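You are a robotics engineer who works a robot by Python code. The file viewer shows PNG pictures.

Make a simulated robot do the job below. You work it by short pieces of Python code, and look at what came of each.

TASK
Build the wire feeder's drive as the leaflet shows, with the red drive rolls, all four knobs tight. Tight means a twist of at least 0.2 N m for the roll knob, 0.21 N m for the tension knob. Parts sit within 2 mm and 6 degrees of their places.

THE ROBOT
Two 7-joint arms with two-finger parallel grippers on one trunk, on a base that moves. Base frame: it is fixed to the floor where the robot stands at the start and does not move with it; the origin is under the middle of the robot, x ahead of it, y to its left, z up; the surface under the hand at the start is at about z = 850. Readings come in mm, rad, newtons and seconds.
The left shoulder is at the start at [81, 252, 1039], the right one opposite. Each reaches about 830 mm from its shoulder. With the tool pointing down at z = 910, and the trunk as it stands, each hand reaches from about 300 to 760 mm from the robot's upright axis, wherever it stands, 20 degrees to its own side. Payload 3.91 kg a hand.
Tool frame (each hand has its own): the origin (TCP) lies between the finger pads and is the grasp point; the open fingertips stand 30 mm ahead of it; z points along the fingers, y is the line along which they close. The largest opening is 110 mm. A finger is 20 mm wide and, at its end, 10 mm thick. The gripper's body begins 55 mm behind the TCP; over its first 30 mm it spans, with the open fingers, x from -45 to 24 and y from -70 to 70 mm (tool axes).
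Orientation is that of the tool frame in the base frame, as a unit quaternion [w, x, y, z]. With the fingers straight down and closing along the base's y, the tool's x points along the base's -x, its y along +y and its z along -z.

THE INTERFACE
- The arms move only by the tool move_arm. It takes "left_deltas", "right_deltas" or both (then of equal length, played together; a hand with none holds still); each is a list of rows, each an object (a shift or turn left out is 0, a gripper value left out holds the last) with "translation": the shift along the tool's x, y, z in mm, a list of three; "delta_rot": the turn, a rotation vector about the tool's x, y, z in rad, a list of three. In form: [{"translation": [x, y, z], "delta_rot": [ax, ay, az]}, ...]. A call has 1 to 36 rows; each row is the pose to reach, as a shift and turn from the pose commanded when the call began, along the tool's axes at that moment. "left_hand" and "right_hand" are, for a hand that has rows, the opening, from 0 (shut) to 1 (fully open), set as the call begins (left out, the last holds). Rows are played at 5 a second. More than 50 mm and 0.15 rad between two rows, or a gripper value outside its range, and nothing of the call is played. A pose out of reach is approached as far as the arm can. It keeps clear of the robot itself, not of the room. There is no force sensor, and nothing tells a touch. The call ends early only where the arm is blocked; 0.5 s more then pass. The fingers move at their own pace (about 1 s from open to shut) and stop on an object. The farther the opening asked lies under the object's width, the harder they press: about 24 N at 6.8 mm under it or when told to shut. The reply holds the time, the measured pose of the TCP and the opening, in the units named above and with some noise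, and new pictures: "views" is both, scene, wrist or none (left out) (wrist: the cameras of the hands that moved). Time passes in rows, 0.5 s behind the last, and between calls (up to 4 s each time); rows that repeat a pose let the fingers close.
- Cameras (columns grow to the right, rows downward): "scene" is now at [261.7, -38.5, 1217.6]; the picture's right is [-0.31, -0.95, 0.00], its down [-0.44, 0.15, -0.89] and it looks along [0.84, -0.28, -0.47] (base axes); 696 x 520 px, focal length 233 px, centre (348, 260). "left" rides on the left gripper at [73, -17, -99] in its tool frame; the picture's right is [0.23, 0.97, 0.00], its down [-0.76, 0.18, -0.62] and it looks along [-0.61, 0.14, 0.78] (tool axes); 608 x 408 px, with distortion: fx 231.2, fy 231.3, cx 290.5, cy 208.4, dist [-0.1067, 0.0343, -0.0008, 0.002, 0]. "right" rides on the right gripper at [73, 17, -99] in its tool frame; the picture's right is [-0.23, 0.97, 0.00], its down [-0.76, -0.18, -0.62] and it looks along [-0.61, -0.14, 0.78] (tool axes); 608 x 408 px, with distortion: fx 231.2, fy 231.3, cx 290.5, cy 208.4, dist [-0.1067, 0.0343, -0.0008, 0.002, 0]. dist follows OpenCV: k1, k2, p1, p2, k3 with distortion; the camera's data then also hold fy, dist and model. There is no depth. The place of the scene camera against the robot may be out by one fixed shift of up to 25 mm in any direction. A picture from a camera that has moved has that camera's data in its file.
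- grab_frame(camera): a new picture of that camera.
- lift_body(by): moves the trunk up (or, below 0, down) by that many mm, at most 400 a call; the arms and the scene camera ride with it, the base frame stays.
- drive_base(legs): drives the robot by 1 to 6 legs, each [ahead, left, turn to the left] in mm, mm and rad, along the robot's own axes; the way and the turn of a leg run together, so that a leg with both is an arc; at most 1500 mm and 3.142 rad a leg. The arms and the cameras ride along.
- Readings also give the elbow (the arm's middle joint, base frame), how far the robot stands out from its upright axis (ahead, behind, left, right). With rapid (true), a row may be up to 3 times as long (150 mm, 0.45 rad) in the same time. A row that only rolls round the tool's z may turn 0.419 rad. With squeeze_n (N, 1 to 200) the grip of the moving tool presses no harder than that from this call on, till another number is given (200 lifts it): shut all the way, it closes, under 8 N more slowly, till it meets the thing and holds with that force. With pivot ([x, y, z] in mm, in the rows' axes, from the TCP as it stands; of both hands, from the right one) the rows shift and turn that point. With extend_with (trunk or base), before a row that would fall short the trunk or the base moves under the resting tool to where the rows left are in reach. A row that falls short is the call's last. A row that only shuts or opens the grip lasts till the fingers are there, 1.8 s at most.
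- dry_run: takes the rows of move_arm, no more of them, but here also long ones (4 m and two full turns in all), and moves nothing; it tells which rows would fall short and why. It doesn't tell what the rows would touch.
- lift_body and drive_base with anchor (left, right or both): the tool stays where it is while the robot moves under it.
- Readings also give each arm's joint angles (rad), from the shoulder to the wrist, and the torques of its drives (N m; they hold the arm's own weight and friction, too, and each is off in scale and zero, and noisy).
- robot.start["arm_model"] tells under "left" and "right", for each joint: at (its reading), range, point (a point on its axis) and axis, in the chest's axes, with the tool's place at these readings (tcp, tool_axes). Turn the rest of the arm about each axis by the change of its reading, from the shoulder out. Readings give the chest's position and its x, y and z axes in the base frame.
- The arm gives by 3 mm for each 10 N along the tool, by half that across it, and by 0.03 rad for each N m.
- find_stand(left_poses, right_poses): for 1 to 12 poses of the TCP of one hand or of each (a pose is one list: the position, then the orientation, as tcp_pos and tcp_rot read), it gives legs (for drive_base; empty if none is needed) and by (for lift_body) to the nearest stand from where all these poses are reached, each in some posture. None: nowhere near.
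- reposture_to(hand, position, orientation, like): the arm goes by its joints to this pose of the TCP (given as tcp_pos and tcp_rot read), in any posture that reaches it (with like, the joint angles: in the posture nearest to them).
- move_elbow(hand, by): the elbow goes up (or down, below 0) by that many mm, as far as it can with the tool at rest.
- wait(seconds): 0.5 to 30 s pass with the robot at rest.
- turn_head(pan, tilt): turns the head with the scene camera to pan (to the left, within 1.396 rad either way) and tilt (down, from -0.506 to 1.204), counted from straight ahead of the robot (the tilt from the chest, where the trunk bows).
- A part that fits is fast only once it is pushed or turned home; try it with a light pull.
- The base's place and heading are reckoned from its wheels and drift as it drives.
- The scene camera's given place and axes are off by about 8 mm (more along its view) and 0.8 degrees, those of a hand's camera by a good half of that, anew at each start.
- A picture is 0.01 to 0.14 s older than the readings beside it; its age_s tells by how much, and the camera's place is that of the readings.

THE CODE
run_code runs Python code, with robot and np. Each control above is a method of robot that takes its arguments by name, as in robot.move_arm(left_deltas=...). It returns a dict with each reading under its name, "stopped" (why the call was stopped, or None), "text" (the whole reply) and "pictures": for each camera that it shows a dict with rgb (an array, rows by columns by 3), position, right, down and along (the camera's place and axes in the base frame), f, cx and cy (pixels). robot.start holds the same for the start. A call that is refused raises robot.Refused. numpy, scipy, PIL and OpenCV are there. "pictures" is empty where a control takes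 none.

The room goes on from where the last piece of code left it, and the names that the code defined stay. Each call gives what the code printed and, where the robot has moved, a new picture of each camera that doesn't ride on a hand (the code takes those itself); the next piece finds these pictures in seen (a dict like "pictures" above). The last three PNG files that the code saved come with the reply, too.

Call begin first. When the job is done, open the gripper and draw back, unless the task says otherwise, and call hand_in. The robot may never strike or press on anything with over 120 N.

Request:
begin()

```text
The code runs in /workdir/runs/start0.
time: 0.0
left_tcp_pos: [428.1, 45.8, 1208.9]
left_tcp_rot: [-0.001, 0.0, 1.0, 0.0]
left_gripper_width: 110.2
left_joint angles: [2.847, 0.229, -1.393, 1.318, 2.197, -2.011, 1.295]
left_joint torques: [14.08, 1.72, 5.74, -3.69, -0.03, -0.08, 0.07]
left_elbow: [332.1, 298.0, 1254.7]
right_tcp_pos: [369.9, -223.8, 1142.7]
right_tcp_rot: [0.0, 0.0, 1.0, 0.0]
right_gripper_width: 109.9
right_joint angles: [2.761, 0.834, -1.333, 1.939, -0.887, 2.011, -1.827]
right_joint torques: [10.1, -2.62, 8.12, -3.5, 0.15, 0.0, -0.13]
right_elbow: [276.6, -478.3, 1184.8]
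trunk travel left (down, up): [-300.0, 214.0]
robot x, y, heading: [-2.1, -2.5, -0.001]
stands out: [475.0, 316.0, 370.0, 550.0]
chest position: [64.6, -1.1, 1049.5]
chest axes: [[0.8328, 0.0, -0.5536], [0.0, 1.0, 0.0], [0.5536, 0.0, 0.8328]]
head pan, tilt: [-0.319, 0.485]
at 0 s; pictures: scene
```

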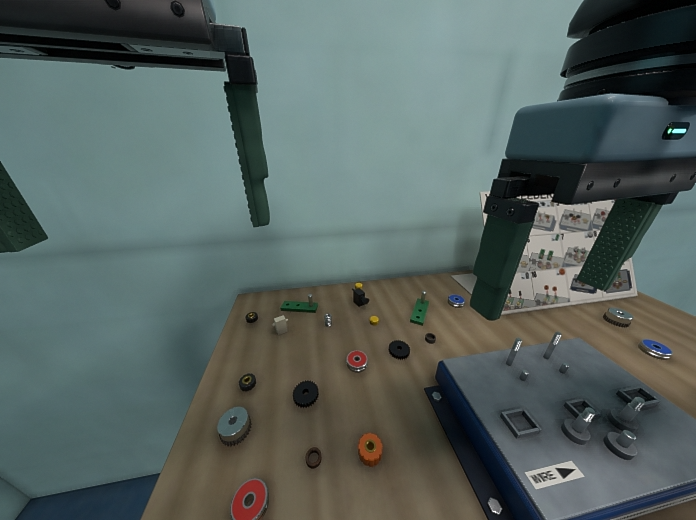

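```python
from PIL import Image
import cv2, json
def save(p,name,scale=1):
    im=Image.fromarray(np.asarray(p['rgb']).astype(np.uint8))
    if scale!=1: im=im.resize((int(im.width*scale),int(im.height*scale)),Image.LANCZOS)
    im.save(name)
print(robot.start.keys())
print(robot.start['text'])
print(robot.start['arm_model'])
for c in ['left','right']:
    r=robot.grab_frame(camera=c)
    p=r['pictures'][c]
    print({k:v for k,v in p.items() if k!='rgb'})
    save(p,c+'.png',2)
```

```text
dict_keys(['stopped', 'text', 'time', 'left_tcp_pos', 'left_tcp_rot', 'left_gripper_width', 'left_joint angles', 'left_joint torques', 'left_elbow', 'right_tcp_pos', 'right_tcp_rot', 'right_gripper_width', 'right_joint angles', 'right_joint torques', 'right_elbow', 'trunk travel left (down, up)', 'robot x, y, heading', 'stands out', 'chest position', 'chest axes', 'head pan, tilt', 'pictures', 'arm_model'])
time: 0.0
left_tcp_pos: [428.1, 45.8, 1208.9]
left_tcp_rot: [-0.001, 0.0, 1.0, 0.0]
left_gripper_width: 110.2
left_joint angles: [2.847, 0.229, -1.393, 1.318, 2.197, -2.011, 1.295]
left_joint torques: [14.08, 1.72, 5.74, -3.69, -0.03, -0.08, 0.07]
left_elbow: [332.1, 298.0, 1254.7]
right_tcp_pos: [369.9, -223.8, 1142.7]
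right_tcp_rot: [0.0, 0.0, 1.0, 0.0]
right_gripper_width: 109.9
right_joint angles: [2.761, 0.834, -1.333, 1.939, -0.887, 2.011, -1.827]
right_joint torques: [10.1, -2.62, 8.12, -3.5, 0.15, 0.0, -0.13]
right_elbow: [276.6, -478.3, 1184.8]
trunk travel left (down, up): [-300.0, 214.0]
robot x, y, heading: [-2.1, -2.5, -0.001]
stands out: [475.0, 316.0, 370.0, 550.0]
chest position: [64.6, -1.1, 1049.5]
chest axes: [[0.8328, 0.0, -0.5536], [0.0, 1.0, 0.0], [0.5536, 0.0, 0.8328]]
head pan, tilt: [-0.319, 0.485]
{'left': {'at': [2.84733, 0.22916, -1.39295, 1.31825, 2.1965, -2.01027, 1.29521], 'range': [[-1.15192, 2.96706], [-0.40143, 2.56563], [-2.56563, 2.56563], [0.03491, 2.51327], [-2.86234, 2.86234], [-2.00713, 2.00713], [-3.00197, 3.00197]], 'point': [[20.0, 182.0, 0.0], [20.0, 252.0, 0.0], [48.2, 274.7, 93.0], [110.9, 298.9, 318.1], [116.9, 227.0, 391.4], [110.5, 45.0, 493.7], [140.9, 45.0, 447.9]], 'axis': [[0.0, -1.0, 0.0], [-0.957, 0.0, 0.2901], [-0.2825, -0.2272, -0.932], [0.9536, -0.1723, -0.247], [0.0306, 0.8713, -0.4898], [-0.8013, -0.2715, -0.5331], [-0.5537, -0.0008, 0.8327]], 'slides': [False, False, False, False, False, False, False], 'tcp': [215.7, 45.1, 335.4], 'tool_axes': [[-0.8327, 0.0007, -0.5537], [0.0002, 1.0, 0.001], [0.5537, 0.0008, -0.8327]]}, 'right': {'at': [2.76198, 0.83444, -1.33343, 1.93836, -0.8861, 2.00992, -1.82753], 'range': [[-1.15192, 2.96706], [-0.40143, 2.56563], [-2.56563, 2.56563], [0.03491, 2.51327], [-2.86234, 2.86234], [-2.00713, 2.00713], [-3.00197, 3.00197]], 'point': [[20.0, -182.0, 0.0], [20.0, -252.0, 0.0], [44.9, -326.0, 62.3], [104.3, -479.0, 230.3], [107.4, -406.6, 303.2], [98.2, -223.8, 403.8], [128.6, -223.8, 358.0]], 'axis': [[0.0, -1.0, 0.0], [0.9288, 0.0, -0.3706], [0.2489, -0.7409, 0.6238], [-0.9673, -0.158, 0.1983],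 [-0.0443, 0.8754, 0.4814], [-0.8052, 0.254, -0.5359], [0.5541, 0.0001, -0.8324]], 'slides': [False, False, False, False, False, False, False], 'tcp': [203.4, -223.8, 245.6], 'tool_axes': [[-0.8324, 0.0, -0.5541], [0.0, 1.0, 0.0001], [0.5541, 0.0001, -0.8324]]}}
{'position': array([ 355.8,   27.8, 1308.4]), 'right': array([-0.2267,  0.9739,  0.0011]), 'down': array([0.7622, 0.1768, 0.6227]), 'along': array([ 0.6063,  0.1421, -0.7825]), 'f': 231.2, 'cx': 290.5, 'cy': 208.4, 'fy': 231.3, 'dist': array([-0.1067,  0.0343, -0.0008,  0.002 ,  0.    ]), 'model': 'radial', 'age_s': 0.015}
{'position': array([ 296.3, -205.7, 1240.6]), 'right': array([ 2.264e-01,  9.740e-01, -9.000e-04]), 'down': array([ 0.7621, -0.1766,  0.6229]), 'along': array([ 0.6066, -0.1417, -0.7823]), 'f': 231.2, 'cx': 290.5, 'cy': 208.4, 'fy': 231.3, 'dist': array([-0.1067,  0.0343, -0.0008,  0.002 ,  0.    ]), 'model': 'radial', 'age_s': 0.031}
at 0 s; pictures: left.png, right.png
```

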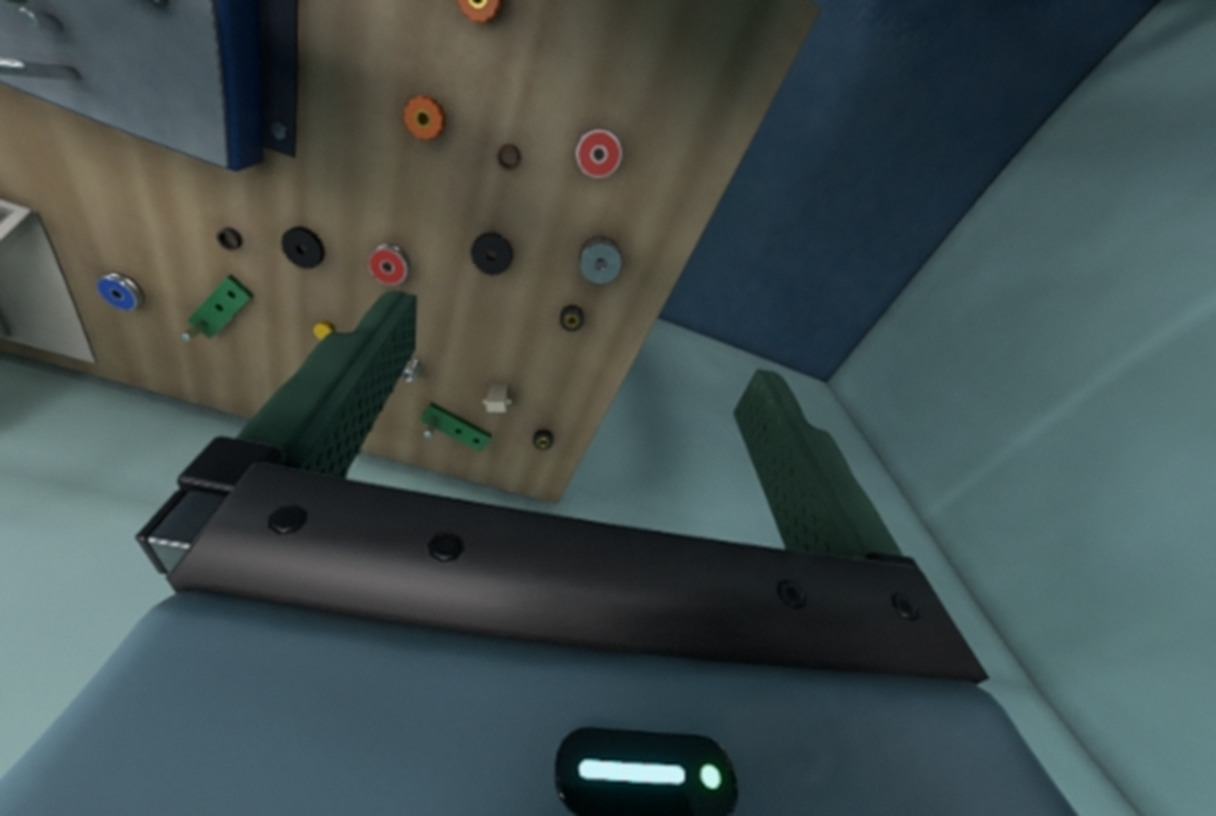

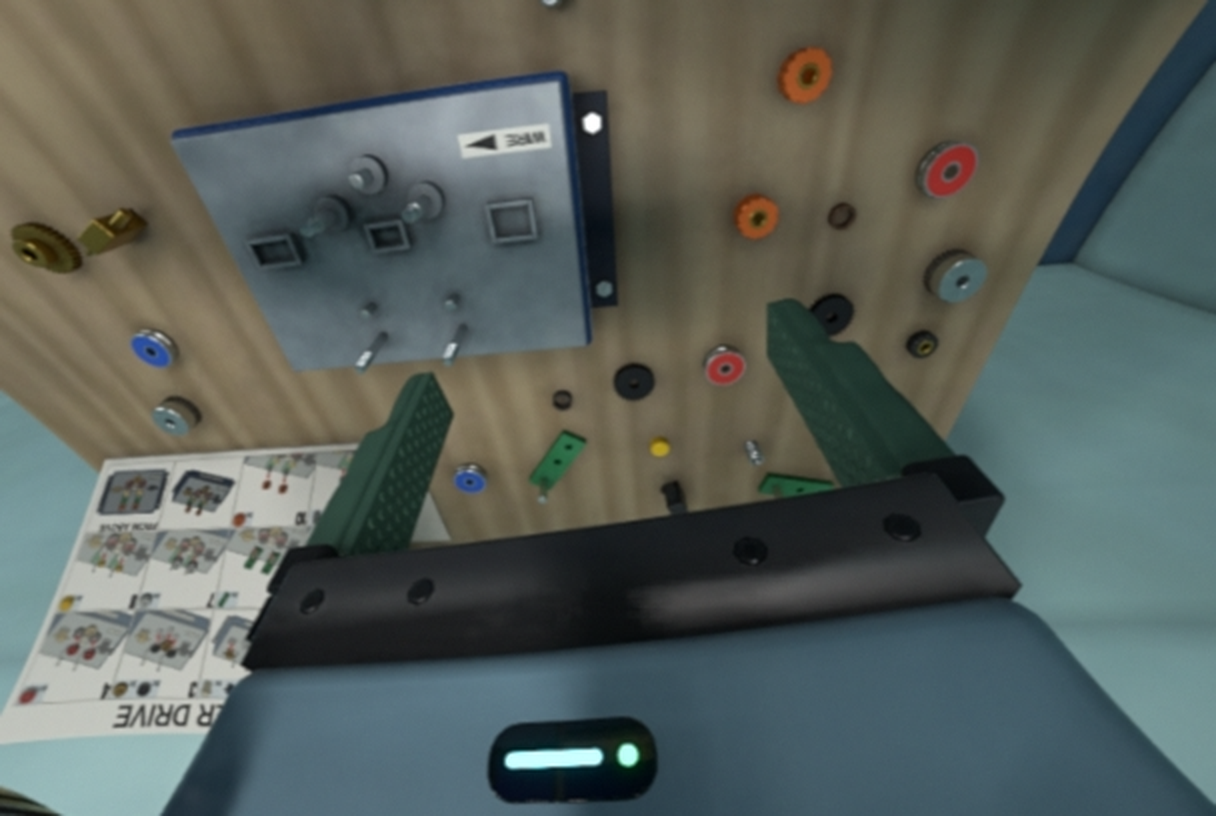

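```python
from scipy.spatial.transform import Rotation as Rot, Slerp
import time, pickle
np.set_printoptions(precision=2,suppress=True,linewidth=160)
def q2R(q): return Rot.from_quat([q[1],q[2],q[3],q[0]]).as_matrix()
def R2q(R):
    q=Rot.from_matrix(R).as_quat(); return [float(q[3]),float(q[0]),float(q[1]),float(q[2])]
def ray(p,u,v):
    fy=p.get('fy',p['f'])
    if p.get('dist') is not None:
        K=np.array([[p['f'],0,p['cx']],[0,fy,p['cy']],[0,0,1.]])
        n=cv2.undistortPointsIter(np.array([[[u,v]]],float),K,np.array(p['dist'],float),None,None,(3,100,1e-9))[0,0]
    else: n=[(u-p['cx'])/p['f'],(v-p['cy'])/fy]
    d=np.array(p['right'])*n[0]+np.array(p['down'])*n[1]+np.array(p['along'])
    return np.array(p['position'],float),d/np.linalg.norm(d)
def hit(p,u,v,z=850):
    o,d=ray(p,u,v); return o+d*(z-o[2])/d[2]
def proj(p,P):
    P=np.atleast_2d(P)-np.array(p['position'])
    x=P@np.array(p['right']);y=P@np.array(p['down']);z=P@np.array(p['along'])
    x=x/z;y=y/z
    if p.get('dist') is not None:
        k1,k2,p1,p2,k3=p['dist'];r2=x*x+y*y
        f=1+k1*r2+k2*r2*r2+k3*r2**3
        x,y=x*f+2*p1*x*y+p2*(r2+2*x*x),y*f+p1*(r2+2*y*y)+2*p2*x*y
    return np.stack([p['f']*x+p['cx'],p.get('fy',p['f'])*y+p['cy']],1)
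ps=robot.start['pictures']['scene']
print({k:v for k,v in ps.items() if k!='rgb'})
for n,(u,v) in dict(leafBL=(490,313),leafBR=(637,294),tabL=(238,293),plateFL=(441,361),red1=(250,497),gear1=(234,420),orange=(370,445),blue2=(655,348),green1=(300,306),black=(359,297)).items():
    print(n,hit(ps,u,v))
pr=robot.grab_frame(camera='right')['pictures']['right']
for n,(u,v) in dict(leafBR=(104,460),red1=(948,168),gear1=(960,278),orange=(757,216),orange2=(805,75),blue2=(153,348),brassgear=(45,248),brass=(112,232),c1=(175,133),c2=(565,75),c3=(590,343),c4=(295,370)).items():
    print(n,hit(pr,u/2,v/2))
r=robot.turn_head(pan=-0.6,tilt=0.7)
```

```text
{'position': array([ 261.7,  -38.5, 1217.6]), 'right': array([-0.31, -0.95,  0.  ]), 'down': array([-0.44,  0.15, -0.89]), 'along': array([ 0.84, -0.28, -0.47]), 'f': 233.2, 'cx': 348.0, 'cy': 260.0, 'age_s': 0.034}
leafBL [ 564.19 -492.    850.  ]
leafBR [ 500.87 -924.29  850.  ]
tabL [837.57  80.22 850.  ]
plateFL [ 488.43 -295.29  850.  ]
red1 [402.47  34.15 850.  ]
gear1 [498.21  59.73 850.  ]
orange [ 406.47 -117.63  850.  ]
blue2 [ 381.37 -715.42  850.  ]
green1 [731.15 -69.18 850.  ]
black [ 719.8  -220.03  850.  ]
leafBR [ 530.18 -892.68  850.  ]
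red1 [419.08  64.13 850.  ]
gear1 [519.35  98.38 850.  ]
orange [426.61 -88.2  850.  ]
orange2 [333.74 -52.4  850.  ]
blue2 [ 410.09 -690.1   850.  ]
brassgear [ 302.25 -703.15  850.  ]
brass [ 304.61 -631.92  850.  ]
c1 [ 256.82 -518.9   850.  ]
c2 [ 297.87 -218.36  850.  ]
c3 [ 512.94 -247.56  850.  ]
c4 [ 471.51 -552.73  850.  ]
at 1 s; pictures: scene
```

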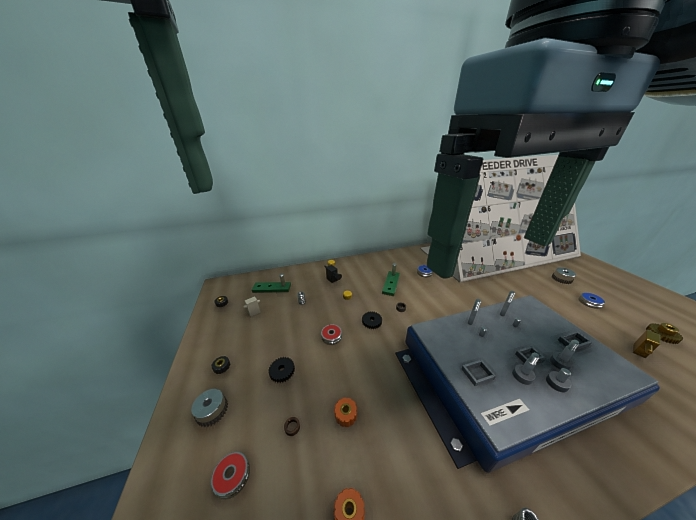

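```python
for i,(pan,tilt) in enumerate([(0.0,1.2),(-1.1,0.9),(-0.6,1.15)]):
    r=robot.turn_head(pan=pan,tilt=tilt)
    p=r['pictures']['scene']; print({k:v for k,v in p.items() if k!='rgb'})
    save(p,f's{i}.png',1.5)
print(r['text'])
```

```text
{'position': array([ 253.1,  -47. , 1203.6]), 'right': array([-0.4 , -0.92,  0.  ]), 'down': array([-0.52,  0.23, -0.83]), 'along': array([ 0.76, -0.33, -0.56]), 'f': 233.2, 'cx': 348.0, 'cy': 260.0, 'age_s': 0.025}
{'position': array([ 189.6,  -86.9, 1171.2]), 'right': array([-0.89, -0.46,  0.  ]), 'down': array([-0.36,  0.7 , -0.62]), 'along': array([ 0.28, -0.55, -0.78]), 'f': 233.2, 'cx': 348.0, 'cy': 260.0, 'age_s': 0.02}
{'position': array([ 206. ,  -50. , 1153.1]), 'right': array([-0.63, -0.77,  0.  ]), 'down': array([-0.69,  0.57, -0.45]), 'along': array([ 0.35, -0.29, -0.89]), 'f': 233.2, 'cx': 348.0, 'cy': 260.0, 'age_s': 0.024}
time: 5.8
left_tcp_pos: [428.1, 45.8, 1208.9]
left_tcp_rot: [-0.001, 0.0, 1.0, 0.0]
left_gripper_width: 110.2
left_joint angles: [2.847, 0.229, -1.393, 1.318, 2.197, -2.011, 1.295]
left_joint torques: [14.6, 2.0, 5.43, -3.23, 0.01, -0.06, 0.07]
left_elbow: [332.1, 298.0, 1254.7]
right_tcp_pos: [369.9, -223.8, 1142.7]
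right_tcp_rot: [0.0, 0.0, 1.0, 0.0]
right_gripper_width: 109.9
right_joint angles: [2.761, 0.834, -1.333, 1.939, -0.887, 2.011, -1.827]
right_joint torques: [10.12, -2.81, 8.09, -3.81, 0.15, -0.04, -0.19]
right_elbow: [276.6, -478.3, 1184.8]
trunk travel left (down, up): [-300.0, 214.0]
robot x, y, heading: [-2.1, -2.5, -0.001]
stands out: [475.0, 316.0, 370.0, 550.0]
chest position: [64.6, -1.1, 1049.5]
chest axes: [[0.8328, 0.0, -0.5536], [0.0, 1.0, 0.0], [0.5536, 0.0, 0.8328]]
head pan, tilt: [-0.688, 1.105]
cut short: leg 1
at 6 s; pictures: scene, s0.png, s1.png, s2.png
```

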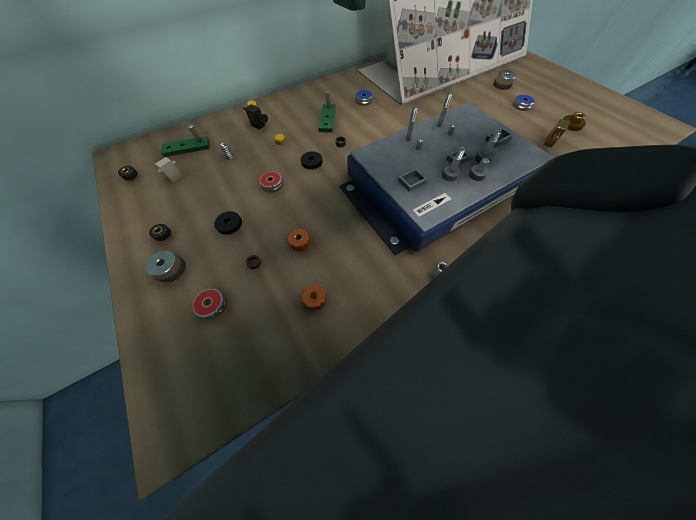

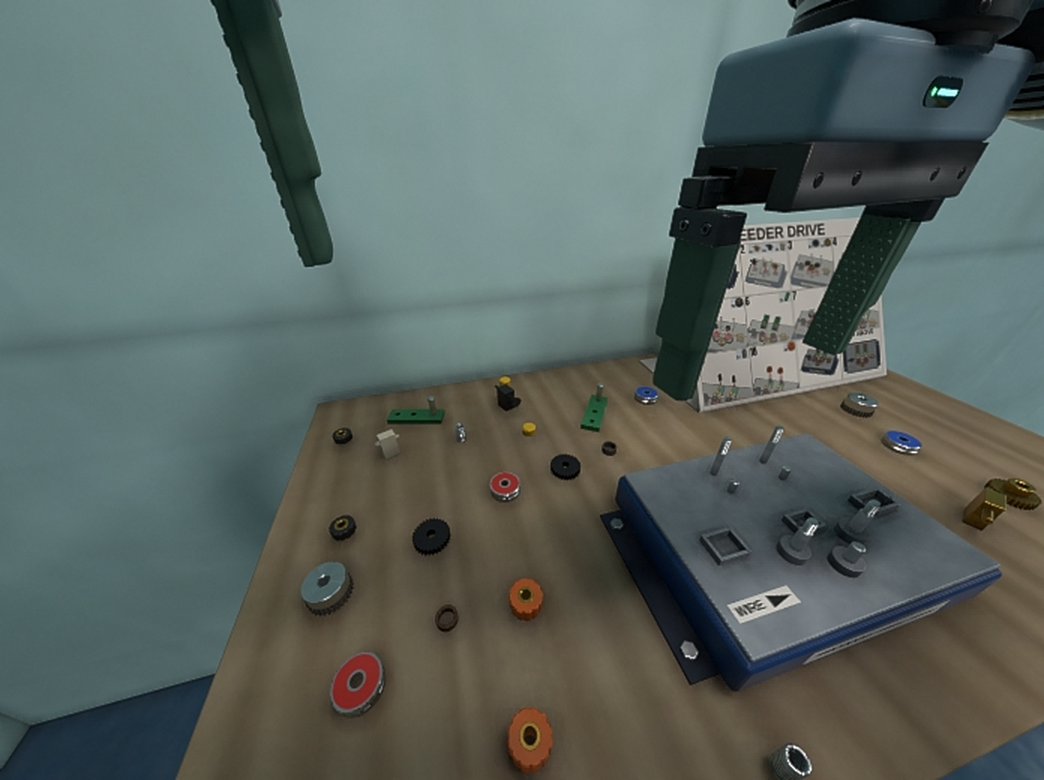

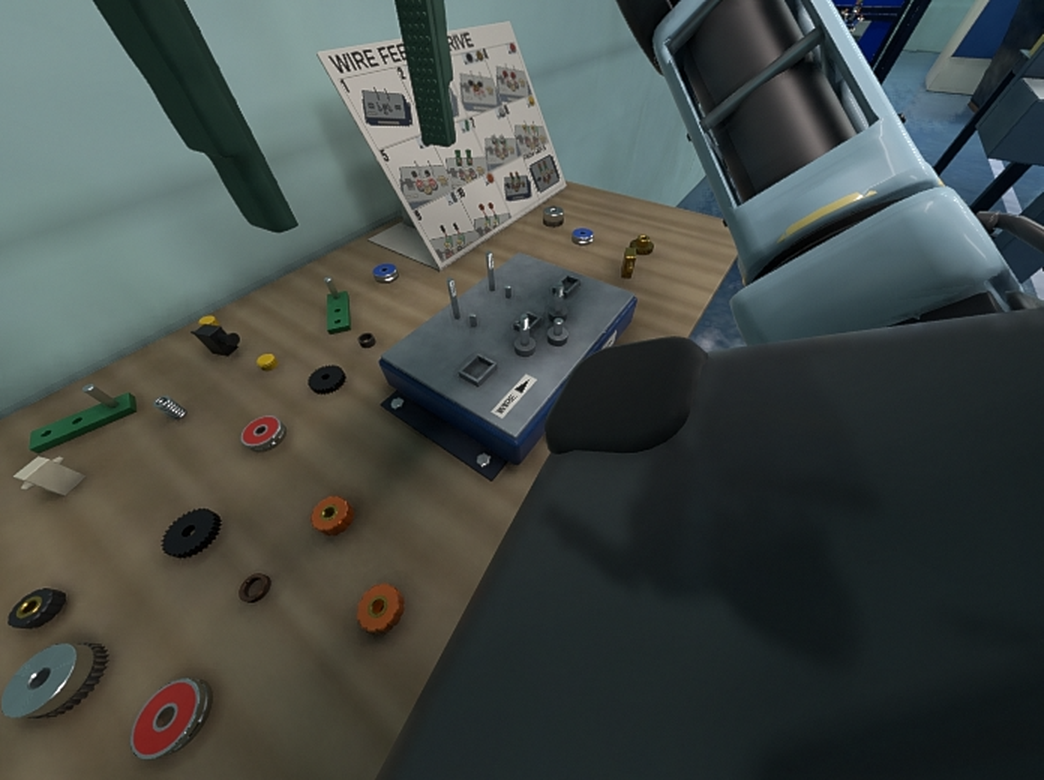

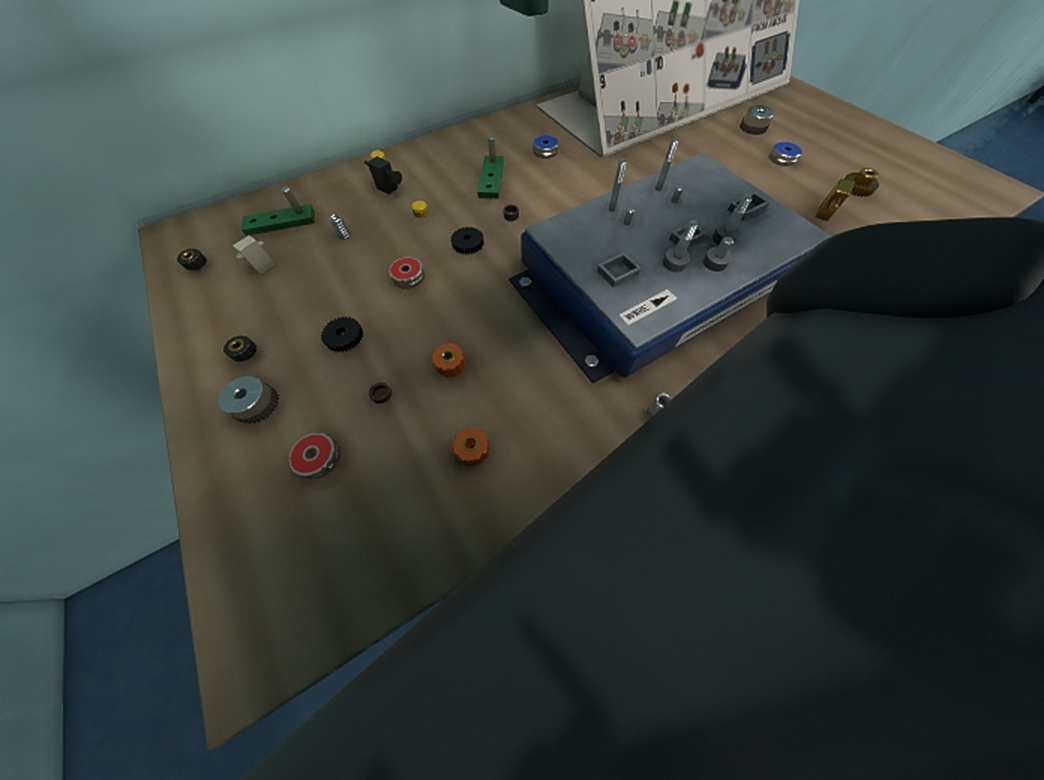

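```python
p=seen['scene']
for n,(u,v) in dict(FL=(140,498),BL=(93,152),BR=(532,54),FR=(694,135),edge=(290,403),leafL=(403,103),leafR=(528,55),spring2=(441,268),flange1=(399,254),flange2=(340,186)).items():
    print(n,hit(p,u,v))
for i in range(5):
    r=robot.wait(seconds=0.5); print(r['left_tcp_pos'],r['left_tcp_rot'],r['right_tcp_pos'],r['right_tcp_rot'],r['left_gripper_width'],r['robot x, y, heading'])
print(r.keys())
r=robot.grab_frame(camera='left');print(r.keys(), r['text'])
import inspect
print([m for m in dir(robot) if not m.startswith('_')])
```

```text
FL [252.79 170.31 850.  ]
BL [808.05  81.52 850.  ]
BR [ 484.76 -902.37  850.  ]
FR [ 101.84 -856.37  850.  ]
edge [227.21  16.03 850.  ]
leafL [ 545.88 -485.67  850.  ]
leafR [ 488.5  -889.53  850.  ]
spring2 [ 229.53 -241.44  850.  ]
flange1 [ 283.78 -211.15  850.  ]
flange2 [ 443.47 -227.08  850.  ]
[428.1, 45.8, 1208.9] [-0.001, 0.0, 1.0, 0.0] [369.9, -223.7, 1142.7] [0.0, 0.0, 1.0, 0.0] 110.2 [-2.1, -2.5, -0.001]
[428.1, 45.8, 1208.9] [-0.001, 0.0, 1.0, 0.0] [369.9, -223.7, 1142.7] [0.0, 0.0, 1.0, 0.0] 110.2 [-2.1, -2.5, -0.001]
[428.1, 45.8, 1208.9] [-0.001, 0.0, 1.0, 0.0] [369.9, -223.7, 1142.7] [0.0, 0.0, 1.0, 0.0] 110.2 [-2.1, -2.5, -0.001]
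[428.1, 45.8, 1208.9] [-0.001, 0.0, 1.0, 0.0] [369.9, -223.7, 1142.7] [0.0, 0.0, 1.0, 0.0] 110.2 [-2.1, -2.5, -0.001]
[428.1, 45.8, 1208.9] [-0.001, 0.0, 1.0, 0.0] [369.9, -223.7, 1142.7] [0.0, 0.0, 1.0, 0.0] 110.2 [-2.1, -2.5, -0.001]
dict_keys(['stopped', 'text', 'time', 'left_tcp_pos', 'left_tcp_rot', 'left_gripper_width', 'left_joint angles', 'left_joint torques', 'left_elbow', 'right_tcp_pos', 'right_tcp_rot', 'right_gripper_width', 'right_joint angles', 'right_joint torques', 'right_elbow', 'trunk travel left (down, up)', 'robot x, y, heading', 'stands out', 'chest position', 'chest axes', 'head pan, tilt', 'pictures'])
dict_keys(['stopped', 'text', 'taken', 'pictures']) taken
['Refused', 'start']
at 8 s; pictures: scene
```

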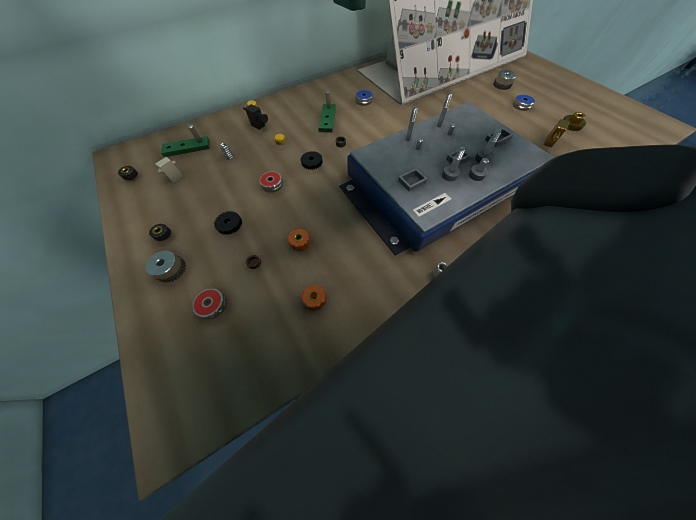

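```python
S={'r':robot.wait(seconds=0.5)}
def upd(r):
    S['r']=r; return r
def pose(h):
    r=S['r']; return np.array(r[h+'_tcp_pos'],float),q2R(r[h+'_tcp_rot'])
def st(h=None):
    r=S['r']
    for k in (['left','right'] if h is None else [h]):
        print(k,r[k+'_tcp_pos'],r[k+'_tcp_rot'],'w',r[k+'_gripper_width'],'q',r[k+'_joint angles'],'elb',r[k+'_elbow'])
    print('t',r['time'],'base',r['robot x, y, heading'],'stopped',r['stopped'])
upd(robot.turn_head(pan=-0.2,tilt=0.45)); print(S['r']['head pan, tilt'])
r=upd(robot.drive_base(legs=[[-70,0,0],[0,0,-0.147],[0,-310,0]]))
print(r['text'])
```

```text
[-0.688, 1.105]
time: 14.5
left_tcp_pos: [319.0, -320.3, 1209.5]
left_tcp_rot: [0.001, 0.074, 0.997, 0.0]
left_gripper_width: 110.2
left_joint angles: [2.847, 0.229, -1.393, 1.318, 2.196, -2.011, 1.295]
left_joint torques: [14.47, 1.91, 5.87, -3.15, 0.01, 0.01, 0.0]
left_elbow: [261.8, -57.1, 1251.8]
right_tcp_pos: [219.4, -577.7, 1141.7]
right_tcp_rot: [0.0, 0.075, 0.997, 0.0]
right_gripper_width: 109.9
right_joint angles: [2.761, 0.834, -1.333, 1.939, -0.887, 2.011, -1.827]
right_joint torques: [10.22, -2.96, 8.02, -3.92, 0.13, 0.03, -0.14]
right_elbow: [91.3, -815.9, 1185.4]
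trunk travel left (down, up): [-300.0, 214.0]
robot x, y, heading: [-111.2, -305.2, -0.147]
stands out: [475.0, 316.0, 371.0, 550.0]
chest position: [-49.9, -311.6, 1050.8]
chest axes: [[0.8236, -0.1236, -0.5536], [0.1481, 0.989, -0.0004], [0.5475, -0.0816, 0.8328]]
head pan, tilt: [-0.688, 1.105]
at 15 s; pictures: scene
```

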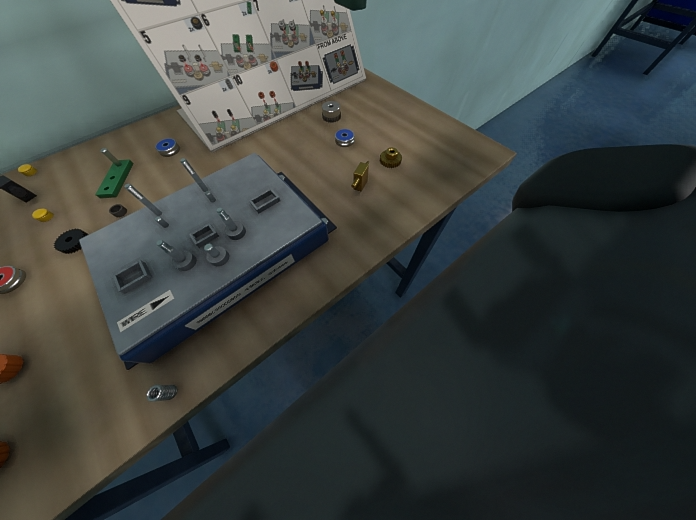

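```python
def Rz(a): return Rot.from_rotvec([0,0,a]).as_matrix()
def Rx(a): return Rot.from_rotvec([a,0,0]).as_matrix()
def Ry(a): return Rot.from_rotvec([0,a,0]).as_matrix()
RD=np.diag([-1.,1,-1])
def down(yaw=0,tilt=0):
    # tilt>0: fingers lean forward (toward +x after yaw)
    return Rz(yaw)@Ry(-tilt)@RD
CMD={h:pose(h) for h in ['left','right']}
def sync(h=None):
    for k in (['left','right'] if h is None else [h]): CMD[k]=pose(k)
def mkrows(h,wps,step=40,astep=0.12,base=None):
    p0,R0=base if base is not None else CMD[h]
    rows=[];pp,RR=p0,R0
    for (p,R) in wps:
        p=np.array(p,float)
        rv=Rot.from_matrix(RR.T@R).as_rotvec()
        pure=np.linalg.norm(rv[:2])<1e-3 and np.linalg.norm(p-pp)<1e-3
        n=max(1,int(np.ceil(np.linalg.norm(p-pp)/step-1e-9)),int(np.ceil(np.linalg.norm(rv)/astep-1e-9)))
        for i in range(1,n+1):
            rows.append((pp+(p-pp)*i/n,RR@Rot.from_rotvec(rv*i/n).as_matrix()))
        pp,RR=p,R
    return rows
def rel(rows,base):
    p0,R0=base
    return [{'translation':[float(x) for x in R0.T@(p-p0)],'delta_rot':[float(x) for x in Rot.from_matrix(R0.T@R).as_rotvec()]} for p,R in rows]
def play(h,rows,grip=None,verbose=True,**kw):
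    i=0
    while i<len(rows):
        # chunk so that the turn from the chunk start stays well under pi
        j=i
        while j<len(rows) and j-i<36 and Rot.from_matrix(CMD[h][1].T@rows[j][1]).magnitude()<2.9: j+=1
        a={h+'_deltas':rel(rows[i:j],CMD[h])}
        if grip is not None and i==0: a[h+'_hand']=float(grip)
        r=upd(robot.move_arm(**a,**kw))
        CMD[h]=rows[j-1]
        p,R=pose(h)
        extra=[l for l in r['text'].split('\n') if l.split(':')[0] not in r]
        e=np.linalg.norm(p-CMD[h][0]); ea=Rot.from_matrix(R.T@CMD[h][1]).magnitude()
        if r['stopped'] or extra:
            print('!!',r['stopped'],extra,'err',p-CMD[h][0],round(ea,3))
        if r['stopped']:
            sync(h); return r
        i=j
    if verbose: print(h,'at',p,'err',p-CMD[h][0],'aerr %.3f'%ea,'w',r[h+'_gripper_width'],'t',r['time'])
    return r
def goto(h,p=None,R=None,grip=None,step=40,astep=0.12,hold=0,**kw):
    p=CMD[h][0] if p is None else np.array(p,float); R=CMD[h][1] if R is None else R
    rows=mkrows(h,[(p,R)],step,astep); rows+= [rows[-1]]*hold
    return play(h,rows,grip,**kw)
def dry(h,wps):
    rows=[(np.array(p,float),R) for p,R in wps]
    r=robot.dry_run(**{h+'_deltas':rel(rows,CMD[h])}); print(r['text']); return r
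PICS=[]
def snap(c,name=None,scale=2,rot=False):
    p=robot.grab_frame(camera=c)['pictures'][c]
    if c!='scene': p['tcp']=pose(c)
    p['cam']=c;p['base']=S['r']['robot x, y, heading']
    PICS.append(p); p['id']=len(PICS)-1
    if name: 
        im=Image.fromarray(p['rgb']); im=im.resize((int(im.width*scale),int(im.height*scale)),Image.LANCZOS)
        if rot: im=im.rotate(180)
        im.save(name)
    return p
YAW=-0.147
B0=np.array([-111.2,-305.2,0])
def rb(x,y,z): 
    b=S['r']['robot x, y, heading']; return np.array([b[0],b[1],0])+Rz(b[2])@np.array([x,y,z])
goto('left',rb(440,260,1130),down(YAW))
r=upd(robot.turn_head(pan=-0.1,tilt=0.3)); print(r['text'])
```

```text
left at [ 360.2 -112.4 1129.2] err [-1.94  0.05 -0.8 ] aerr 0.004 w 110.2 t 16.2
time: 17.7
left_tcp_pos: [361.2, -113.8, 1128.9]
left_tcp_rot: [0.001, 0.075, 0.997, 0.0]
left_gripper_width: 110.2
left_joint angles: [2.721, 0.843, -1.438, 1.759, 2.084, -2.018, 1.059]
left_joint torques: [13.61, -3.71, 6.08, -2.91, -0.01, -0.08, 0.0]
left_elbow: [239.5, 133.0, 1172.5]
right_tcp_pos: [220.1, -578.6, 1142.7]
right_tcp_rot: [0.0, 0.075, 0.997, 0.0]
right_gripper_width: 109.9
right_joint angles: [2.761, 0.834, -1.333, 1.939, -0.887, 2.009, -1.827]
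right_joint torques: [10.26, -2.5, 8.22, -3.9, 0.17, -0.05, -0.17]
right_elbow: [90.3, -816.6, 1184.5]
trunk travel left (down, up): [-300.0, 214.0]
robot x, y, heading: [-111.3, -305.6, -0.147]
stands out: [490.0, 316.0, 552.0, 550.0]
chest position: [-49.2, -311.0, 1049.5]
chest axes: [[0.8238, -0.1234, -0.5532], [0.1482, 0.989, 0.0], [0.5471, -0.082, 0.833]]
head pan, tilt: [-0.099, 0.298]
at 18 s; pictures: scene
```

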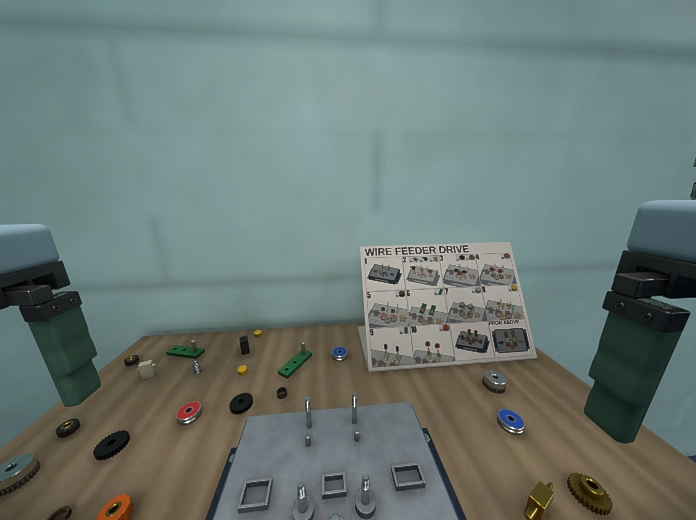

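```python
p=seen['scene']; print({k:v for k,v in p.items() if k!='rgb'})
BL=hit(p,369,370);BR=hit(p,537,358);print(BL,BR,np.linalg.norm(BL-BR))
u=(BR-BL)/np.linalg.norm(BR-BL)
for (uv,B) in [((360,247),BL),((512,242),BR)]:
    o,d=ray(p,*uv); t=((B-o)@u)/(d@u); print(o+d*t)
Image.fromarray(p['rgb']).crop((350,235,545,380)).resize((1170,870),Image.LANCZOS).save('a.png')
```

```text
{'position': array([ 154.8, -355.5, 1241.3]), 'right': array([-0.25, -0.97,  0.  ]), 'down': array([-0.29,  0.07, -0.96]), 'along': array([ 0.93, -0.23, -0.29]), 'f': 233.2, 'cx': 348.0, 'cy': 260.0, 'age_s': 0.043}
[ 558.68 -506.57  850.  ] [ 496.08 -911.8   850.  ] 410.0394995038553
[ 723.66 -532.06 1093.56]
[ 641.81 -934.31 1102.59]
at 18 s; pictures: a.png
```

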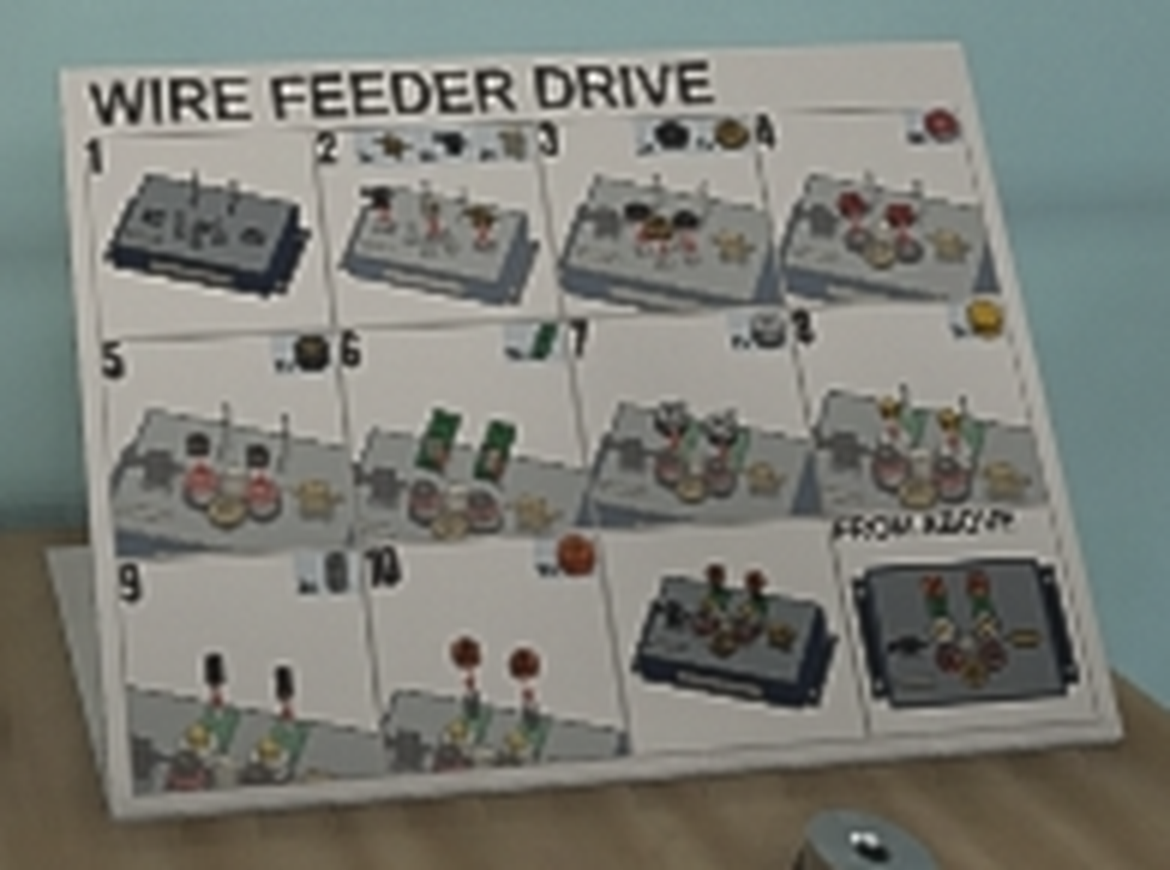

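```python
def orth(M):
    U,_,Vt=np.linalg.svd(M); return U@Vt
RCT={};PCT={}
for c in ['left','right']:
    r0=robot.wait(seconds=0.5);upd(r0)
    p=snap(c); P,R=pose(c)
    RCT[c]=orth(R.T@np.array([p['right'],p['down'],p['along']]).T); PCT[c]=R.T@(np.array(p['position'])-P)
    print(RCT[c],PCT[c])
Lu=u; Lv=np.array([-u[1]*0.5,u[0]*0.5,0.866]); Ln=np.cross(Lu,Lv); print(Lu,Lv,Ln)
L0=BL+np.array([10,10,0])
def campose(h,cpos,right,down_,along):
    Rw=orth(np.array([right,down_,along]).T); R=Rw@RCT[h].T
    return np.array(cpos)-R@PCT[h],R
def leafpose(a,b,d): return campose('right',L0+Lu*a+Lv*b+Ln*d,-Lu,Lv,-Ln)
P,R=leafpose(210,240,230); print(P,R)
dry('right',[(P,R)])
```

```text
[[ 0.23 -0.76 -0.61]
 [ 0.97  0.18  0.14]
 [-0.   -0.62  0.78]] [ 74.34 -16.02 -98.75]
[[-0.23 -0.76 -0.61]
 [ 0.97 -0.18 -0.14]
 [ 0.   -0.62  0.78]] [ 73.9   16.53 -97.7 ]
[-0.15 -0.99  0.  ] [ 0.49 -0.08  0.87] [-0.86  0.13  0.5 ]
[ 563.32 -707.66 1109.42] [[-0.93 -0.06  0.36]
 [-0.08  0.99 -0.06]
 [-0.35 -0.08 -0.93]]
right hand would fall short: row 1 (row 1: joint 7 at its end (1 is at the shoulder); short by 24.0 mm and 0.035 rad; another posture of the arm reaches the last pose; with extend_with the robot looks for a place from which the rows are in reach)
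at 19 s; pictures: scene
```

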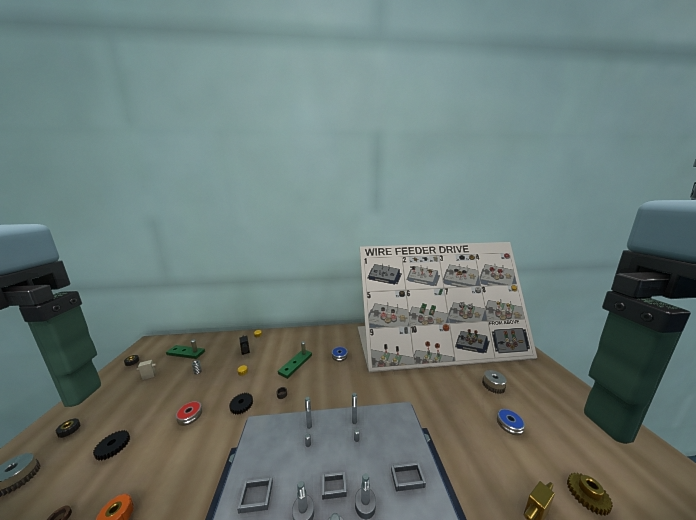

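```python
from scipy.optimize import least_squares
AM=robot.start['arm_model']
def chest():
    r=S['r']; return np.array(r['chest position']),orth(np.array(r['chest axes']).T)
def fk(h,q,ch=None,full=False):
    m=AM[h]; R=np.eye(3); t=np.zeros(3); pts=[];axs=[]
    for i in range(7):
        a=np.array(m['axis'][i]);a=a/np.linalg.norm(a);p=np.array(m['point'][i])
        pts.append(R@p+t);axs.append(R@a)
        Ri=Rot.from_rotvec(a*(q[i]-m['at'][i])).as_matrix()
        t=R@(p-Ri@p)+t; R=R@Ri
    P=R@np.array(m['tcp'])+t; Rt=R@orth(np.array(m['tool_axes']).T)
    cp,cR=chest() if ch is None else ch
    if full: return cp+cR@P,cR@Rt,np.array(pts)@cR.T+cp,np.array(axs)@cR.T
    return cp+cR@P,cR@Rt
for h in ['left','right']:
    print(fk(h,S['r'][h+'_joint angles'],full=True)[:3],pose(h))
def ik(h,P,R,q0,ch=None,w=0.02):
    rg=np.array(AM[h]['range']);mid=rg.mean(1);half=(rg[:,1]-rg[:,0])/2
    def f(q):
        p,r=fk(h,q,ch)
        return np.r_[(p-P)/10,Rot.from_matrix(r.T@R).as_rotvec()*30,w*((q-mid)/half)**3*5]
    s=least_squares(f,np.clip(q0,rg[:,0]+1e-3,rg[:,1]-1e-3),bounds=(rg[:,0],rg[:,1]))
    p,r=fk(h,s.x,ch)
    return s.x,np.linalg.norm(p-P),Rot.from_matrix(r.T@R).magnitude()
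def iks(h,P,R,n=25,ch=None):
    rg=np.array(AM[h]['range']);out=[]
    rs=np.random.RandomState(0)
    for i in range(n):
        q,e,ea=ik(h,P,R,rs.uniform(rg[:,0],rg[:,1]),ch)
        if e<3 and ea<0.02 and not any(np.abs(q-o).max()<0.3 for o in out): out.append(q)
    for q in out: print('  ',q,'elbow',fk(h,q,ch,True)[2][3])
    return out
t0=time.time()
print('leaf');iks('right',P,R)
print('plate R');iks('right',rb(480,0,950),down(YAW))
print('plate L');iks('left',rb(480,0,950),down(YAW))
print(time.time()-t0)
```

```text
(array([ 360.18, -112.15, 1127.97]), array([[-0.99,  0.15,  0.  ],
       [ 0.15,  0.99,  0.  ],
       [-0.  ,  0.  , -1.  ]]), array([[  -5.75, -133.48, 1038.44],
       [   4.62,  -64.25, 1038.44],
       [  71.14,    1.15, 1073.91],
       [ 239.99,  131.77, 1171.96],
       [ 293.5 ,   63.97, 1227.8 ],
       [ 359.96, -112.3 , 1318.04],
       [ 359.99, -112.28, 1263.06]])) (array([ 361.2, -113.7, 1128.9]), array([[-0.99,  0.15,  0.  ],
       [ 0.15,  0.99, -0.  ],
       [-0.  ,  0.  , -1.  ]]))
(array([ 219.76, -577.29, 1141.27]), array([[-0.99,  0.15,  0.  ],
       [ 0.15,  0.99,  0.  ],
       [-0.  ,  0.  , -1.  ]]), array([[ -59.69, -493.46, 1038.43],
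       [ -70.06, -562.69, 1038.43],
       [ -26.36, -644.03, 1076.52],
       [  91.98, -816.4 , 1183.51],
       [ 145.12, -751.08, 1242.46],
       [ 219.55, -577.31, 1331.25],
       [ 219.57, -577.3 , 1276.28]])) (array([ 220.1, -578.7, 1142.7]), array([[-0.99,  0.15,  0.  ],
       [ 0.15,  0.99,  0.  ],
       [ 0.  ,  0.  , -1.  ]]))
leaf
   [ 2.49  0.34 -1.31  0.56  1.34 -1.67 -0.02] elbow [ 217.02 -690.35 1152.26]
   [ 2.38 -0.12  0.81  0.56 -0.84 -1.8  -0.52] elbow [ 249.68 -592.57 1130.84]
   [ 2.54 -0.19  1.48  0.56  1.64  1.63  2.55] elbow [ 239.2  -574.73 1164.47]
plate R
   [ 2.43  0.23 -1.6   1.63 -1.3   1.59 -1.75] elbow [ 237.85 -657.38 1127.3 ]
   [ 2.4   0.23 -1.57  1.63  1.81 -1.61  1.4 ] elbow [ 239.84 -657.85 1119.53]
plate L
   [ 2.43  0.22 -1.6   1.62 -1.3   1.59 -1.74] elbow [ 326.59  -69.59 1127.65]
   [ 2.4   0.22 -1.57  1.62  1.81 -1.61  1.41] elbow [ 328.69  -69.72 1119.67]
20.372623682022095
at 19 s; pictures: none, as the robot has not moved
```

```python
def repost(h,P,R,like=None):
    a=dict(hand=h,position=[float(x) for x in P],orientation=R2q(R))
    if like is not None: a['like']=[float(x) for x in like]
    r=upd(robot.reposture_to(**a)); CMD[h]=(np.array(P,float),R)
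    if r['stopped']: sync(h)
    st(h); return r
P1=rb(470,-280,1130);R1=down(YAW,0.35)
q,e,ea=ik('right',P1,R1,[2.4,0.5,-1.4,1.5,1.8,-1.7,1.0]);print(q,e,ea)
repost('right',P1,R1,q)
dry('right',[(P,R)])
```

```text
[ 2.65  0.95 -1.31  1.89  1.77 -1.9   0.98] 0.0032383562546791445 1.1544298836231863e-05
right [311.8, -651.0, 1129.7] [0.172, 0.073, 0.982, -0.013] w 109.9 q [2.705, 0.96, -1.386, 1.89, 1.798, -1.861, 0.972] elb [69.9, -844.3, 1155.1]
t 25.0 base [-111.3, -305.5, -0.147] stopped None
every row is in reach
at 25 s; pictures: scene
```

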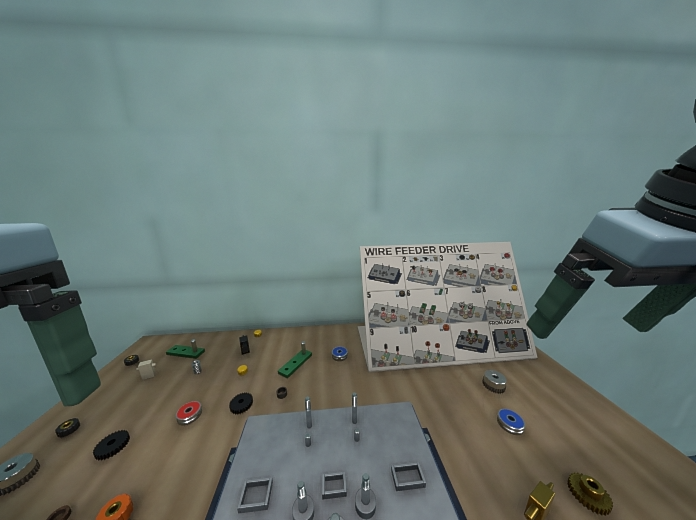

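```python
P,R=leafpose(210,240,250)
goto('right',P,R)
upd(robot.wait(seconds=0.5))
pl1=snap('right','a.png',2.5,rot=True)
```

```text
right at [ 546.  -703.1 1119.6] err [-0.2   1.91  0.18] aerr 0.007 w 109.9 t 26.7
at 27 s; pictures: scene, a.png
```

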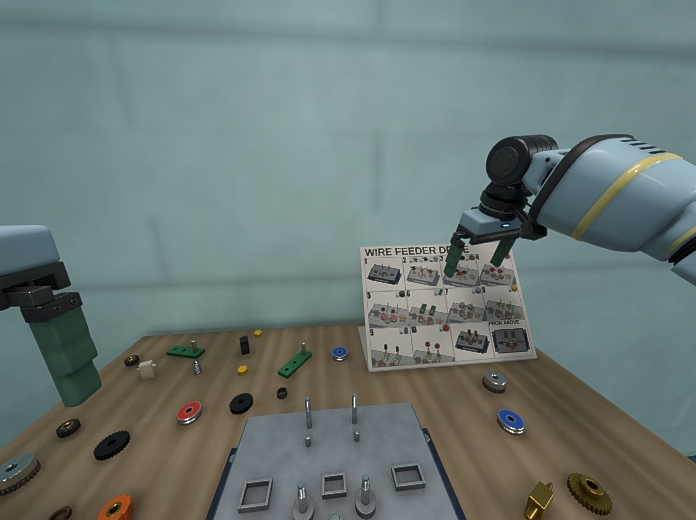

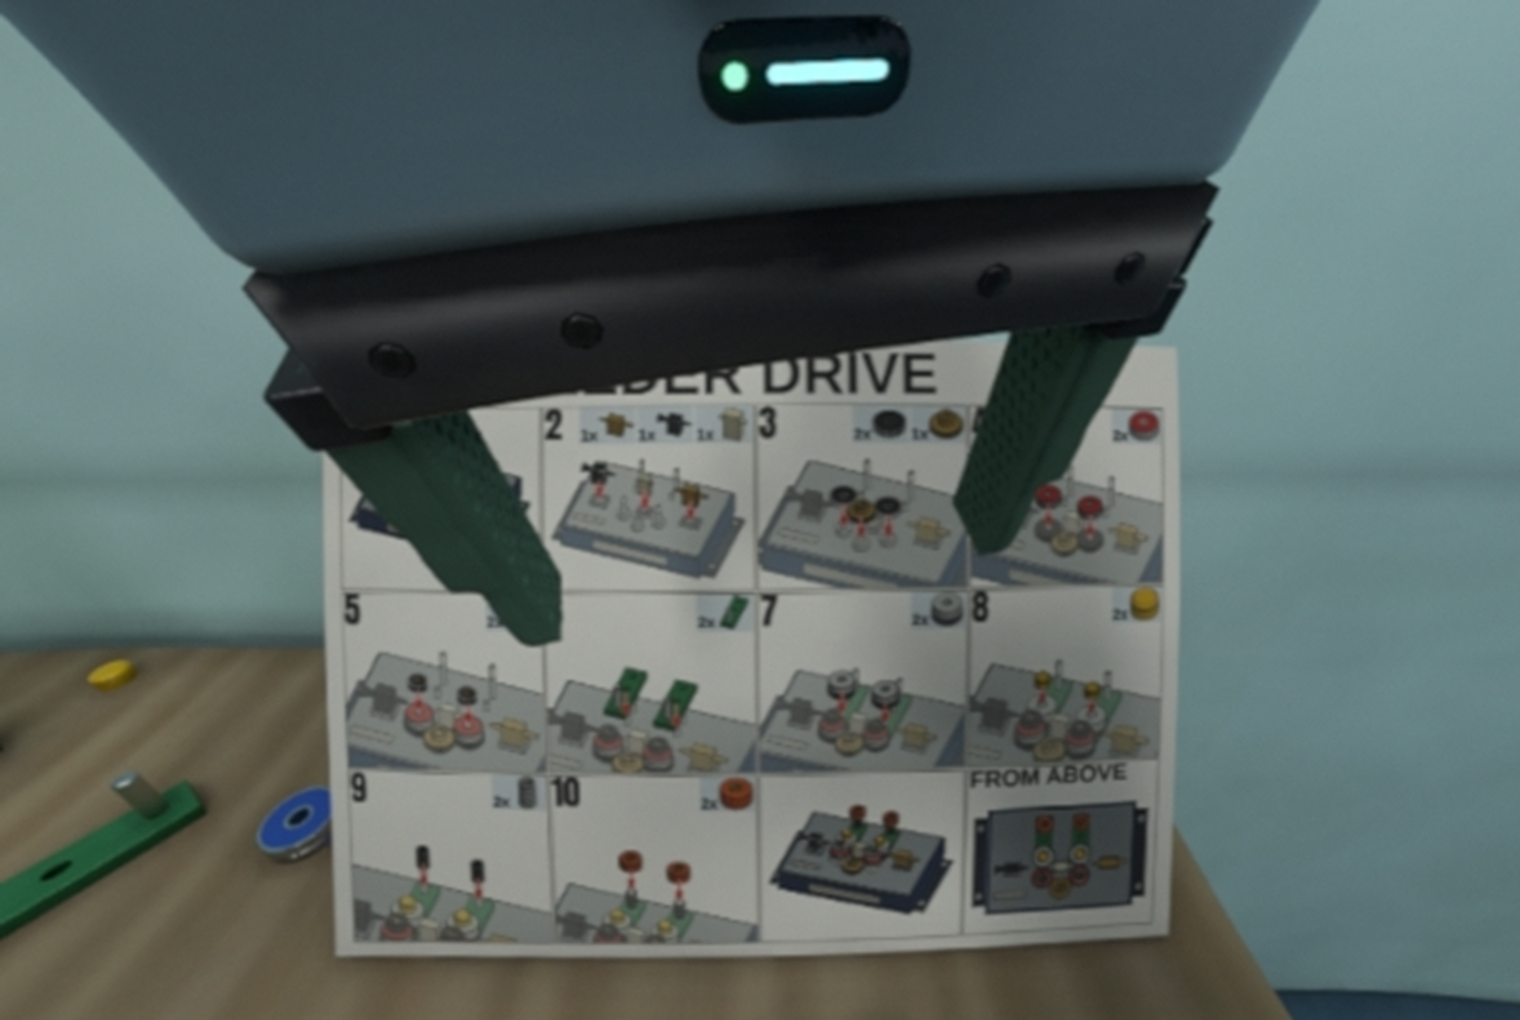

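```python
def unrot(X,Y,s): return (608-X/s-0.5,408-Y/s-0.5)
cs=[unrot(336,956,2.5),unrot(1168,935,2.5),unrot(1177,348,2.5)]
bl=hit(pl1,*cs[0]);br=hit(pl1,*cs[1]);print(bl,br,np.linalg.norm(br-bl))
Lu=(br-bl)/np.linalg.norm(br-bl); Wd=np.linalg.norm(br-bl)
o,d=ray(pl1,*cs[2])
ts=np.linspace(100,500,4001);pts=o+ts[:,None]*d
i=np.argmin(np.abs((pts-br)@Lu)); print(pts[i],np.linalg.norm(pts[i]-br))
Lv=(pts[i]-br)/np.linalg.norm(pts[i]-br);Ln=np.cross(Lu,Lv);L0=bl;print(Lu,Lv,Ln)
def rectify(p,O,U,V,a0,a1,b0,b1,s):
    A,B=np.meshgrid(np.arange(a0,a1,1/s),np.arange(b1,b0,-1/s))
    uv=proj(p,O+A.reshape(-1,1)*U+B.reshape(-1,1)*V).astype(np.float32)
    return cv2.remap(np.asarray(p['rgb']),uv[:,0].reshape(A.shape),uv[:,1].reshape(A.shape),cv2.INTER_CUBIC)
Image.fromarray(rectify(pl1,L0,Lu,Lv,-10,430,-10,310,3)).save('a.png')
print(Ln@(pose('right')[0]-L0))
```

```text
[ 589.51 -480.33  850.  ] [ 532.21 -900.7   850.  ] 424.2553051680024
[ 680.25 -920.87 1111.06] 300.78709430103976
[-0.14 -0.99  0.  ] [ 0.49 -0.07  0.87] [-0.86  0.12  0.5 ]
145.46885066707435
at 27 s; pictures: a.png
```

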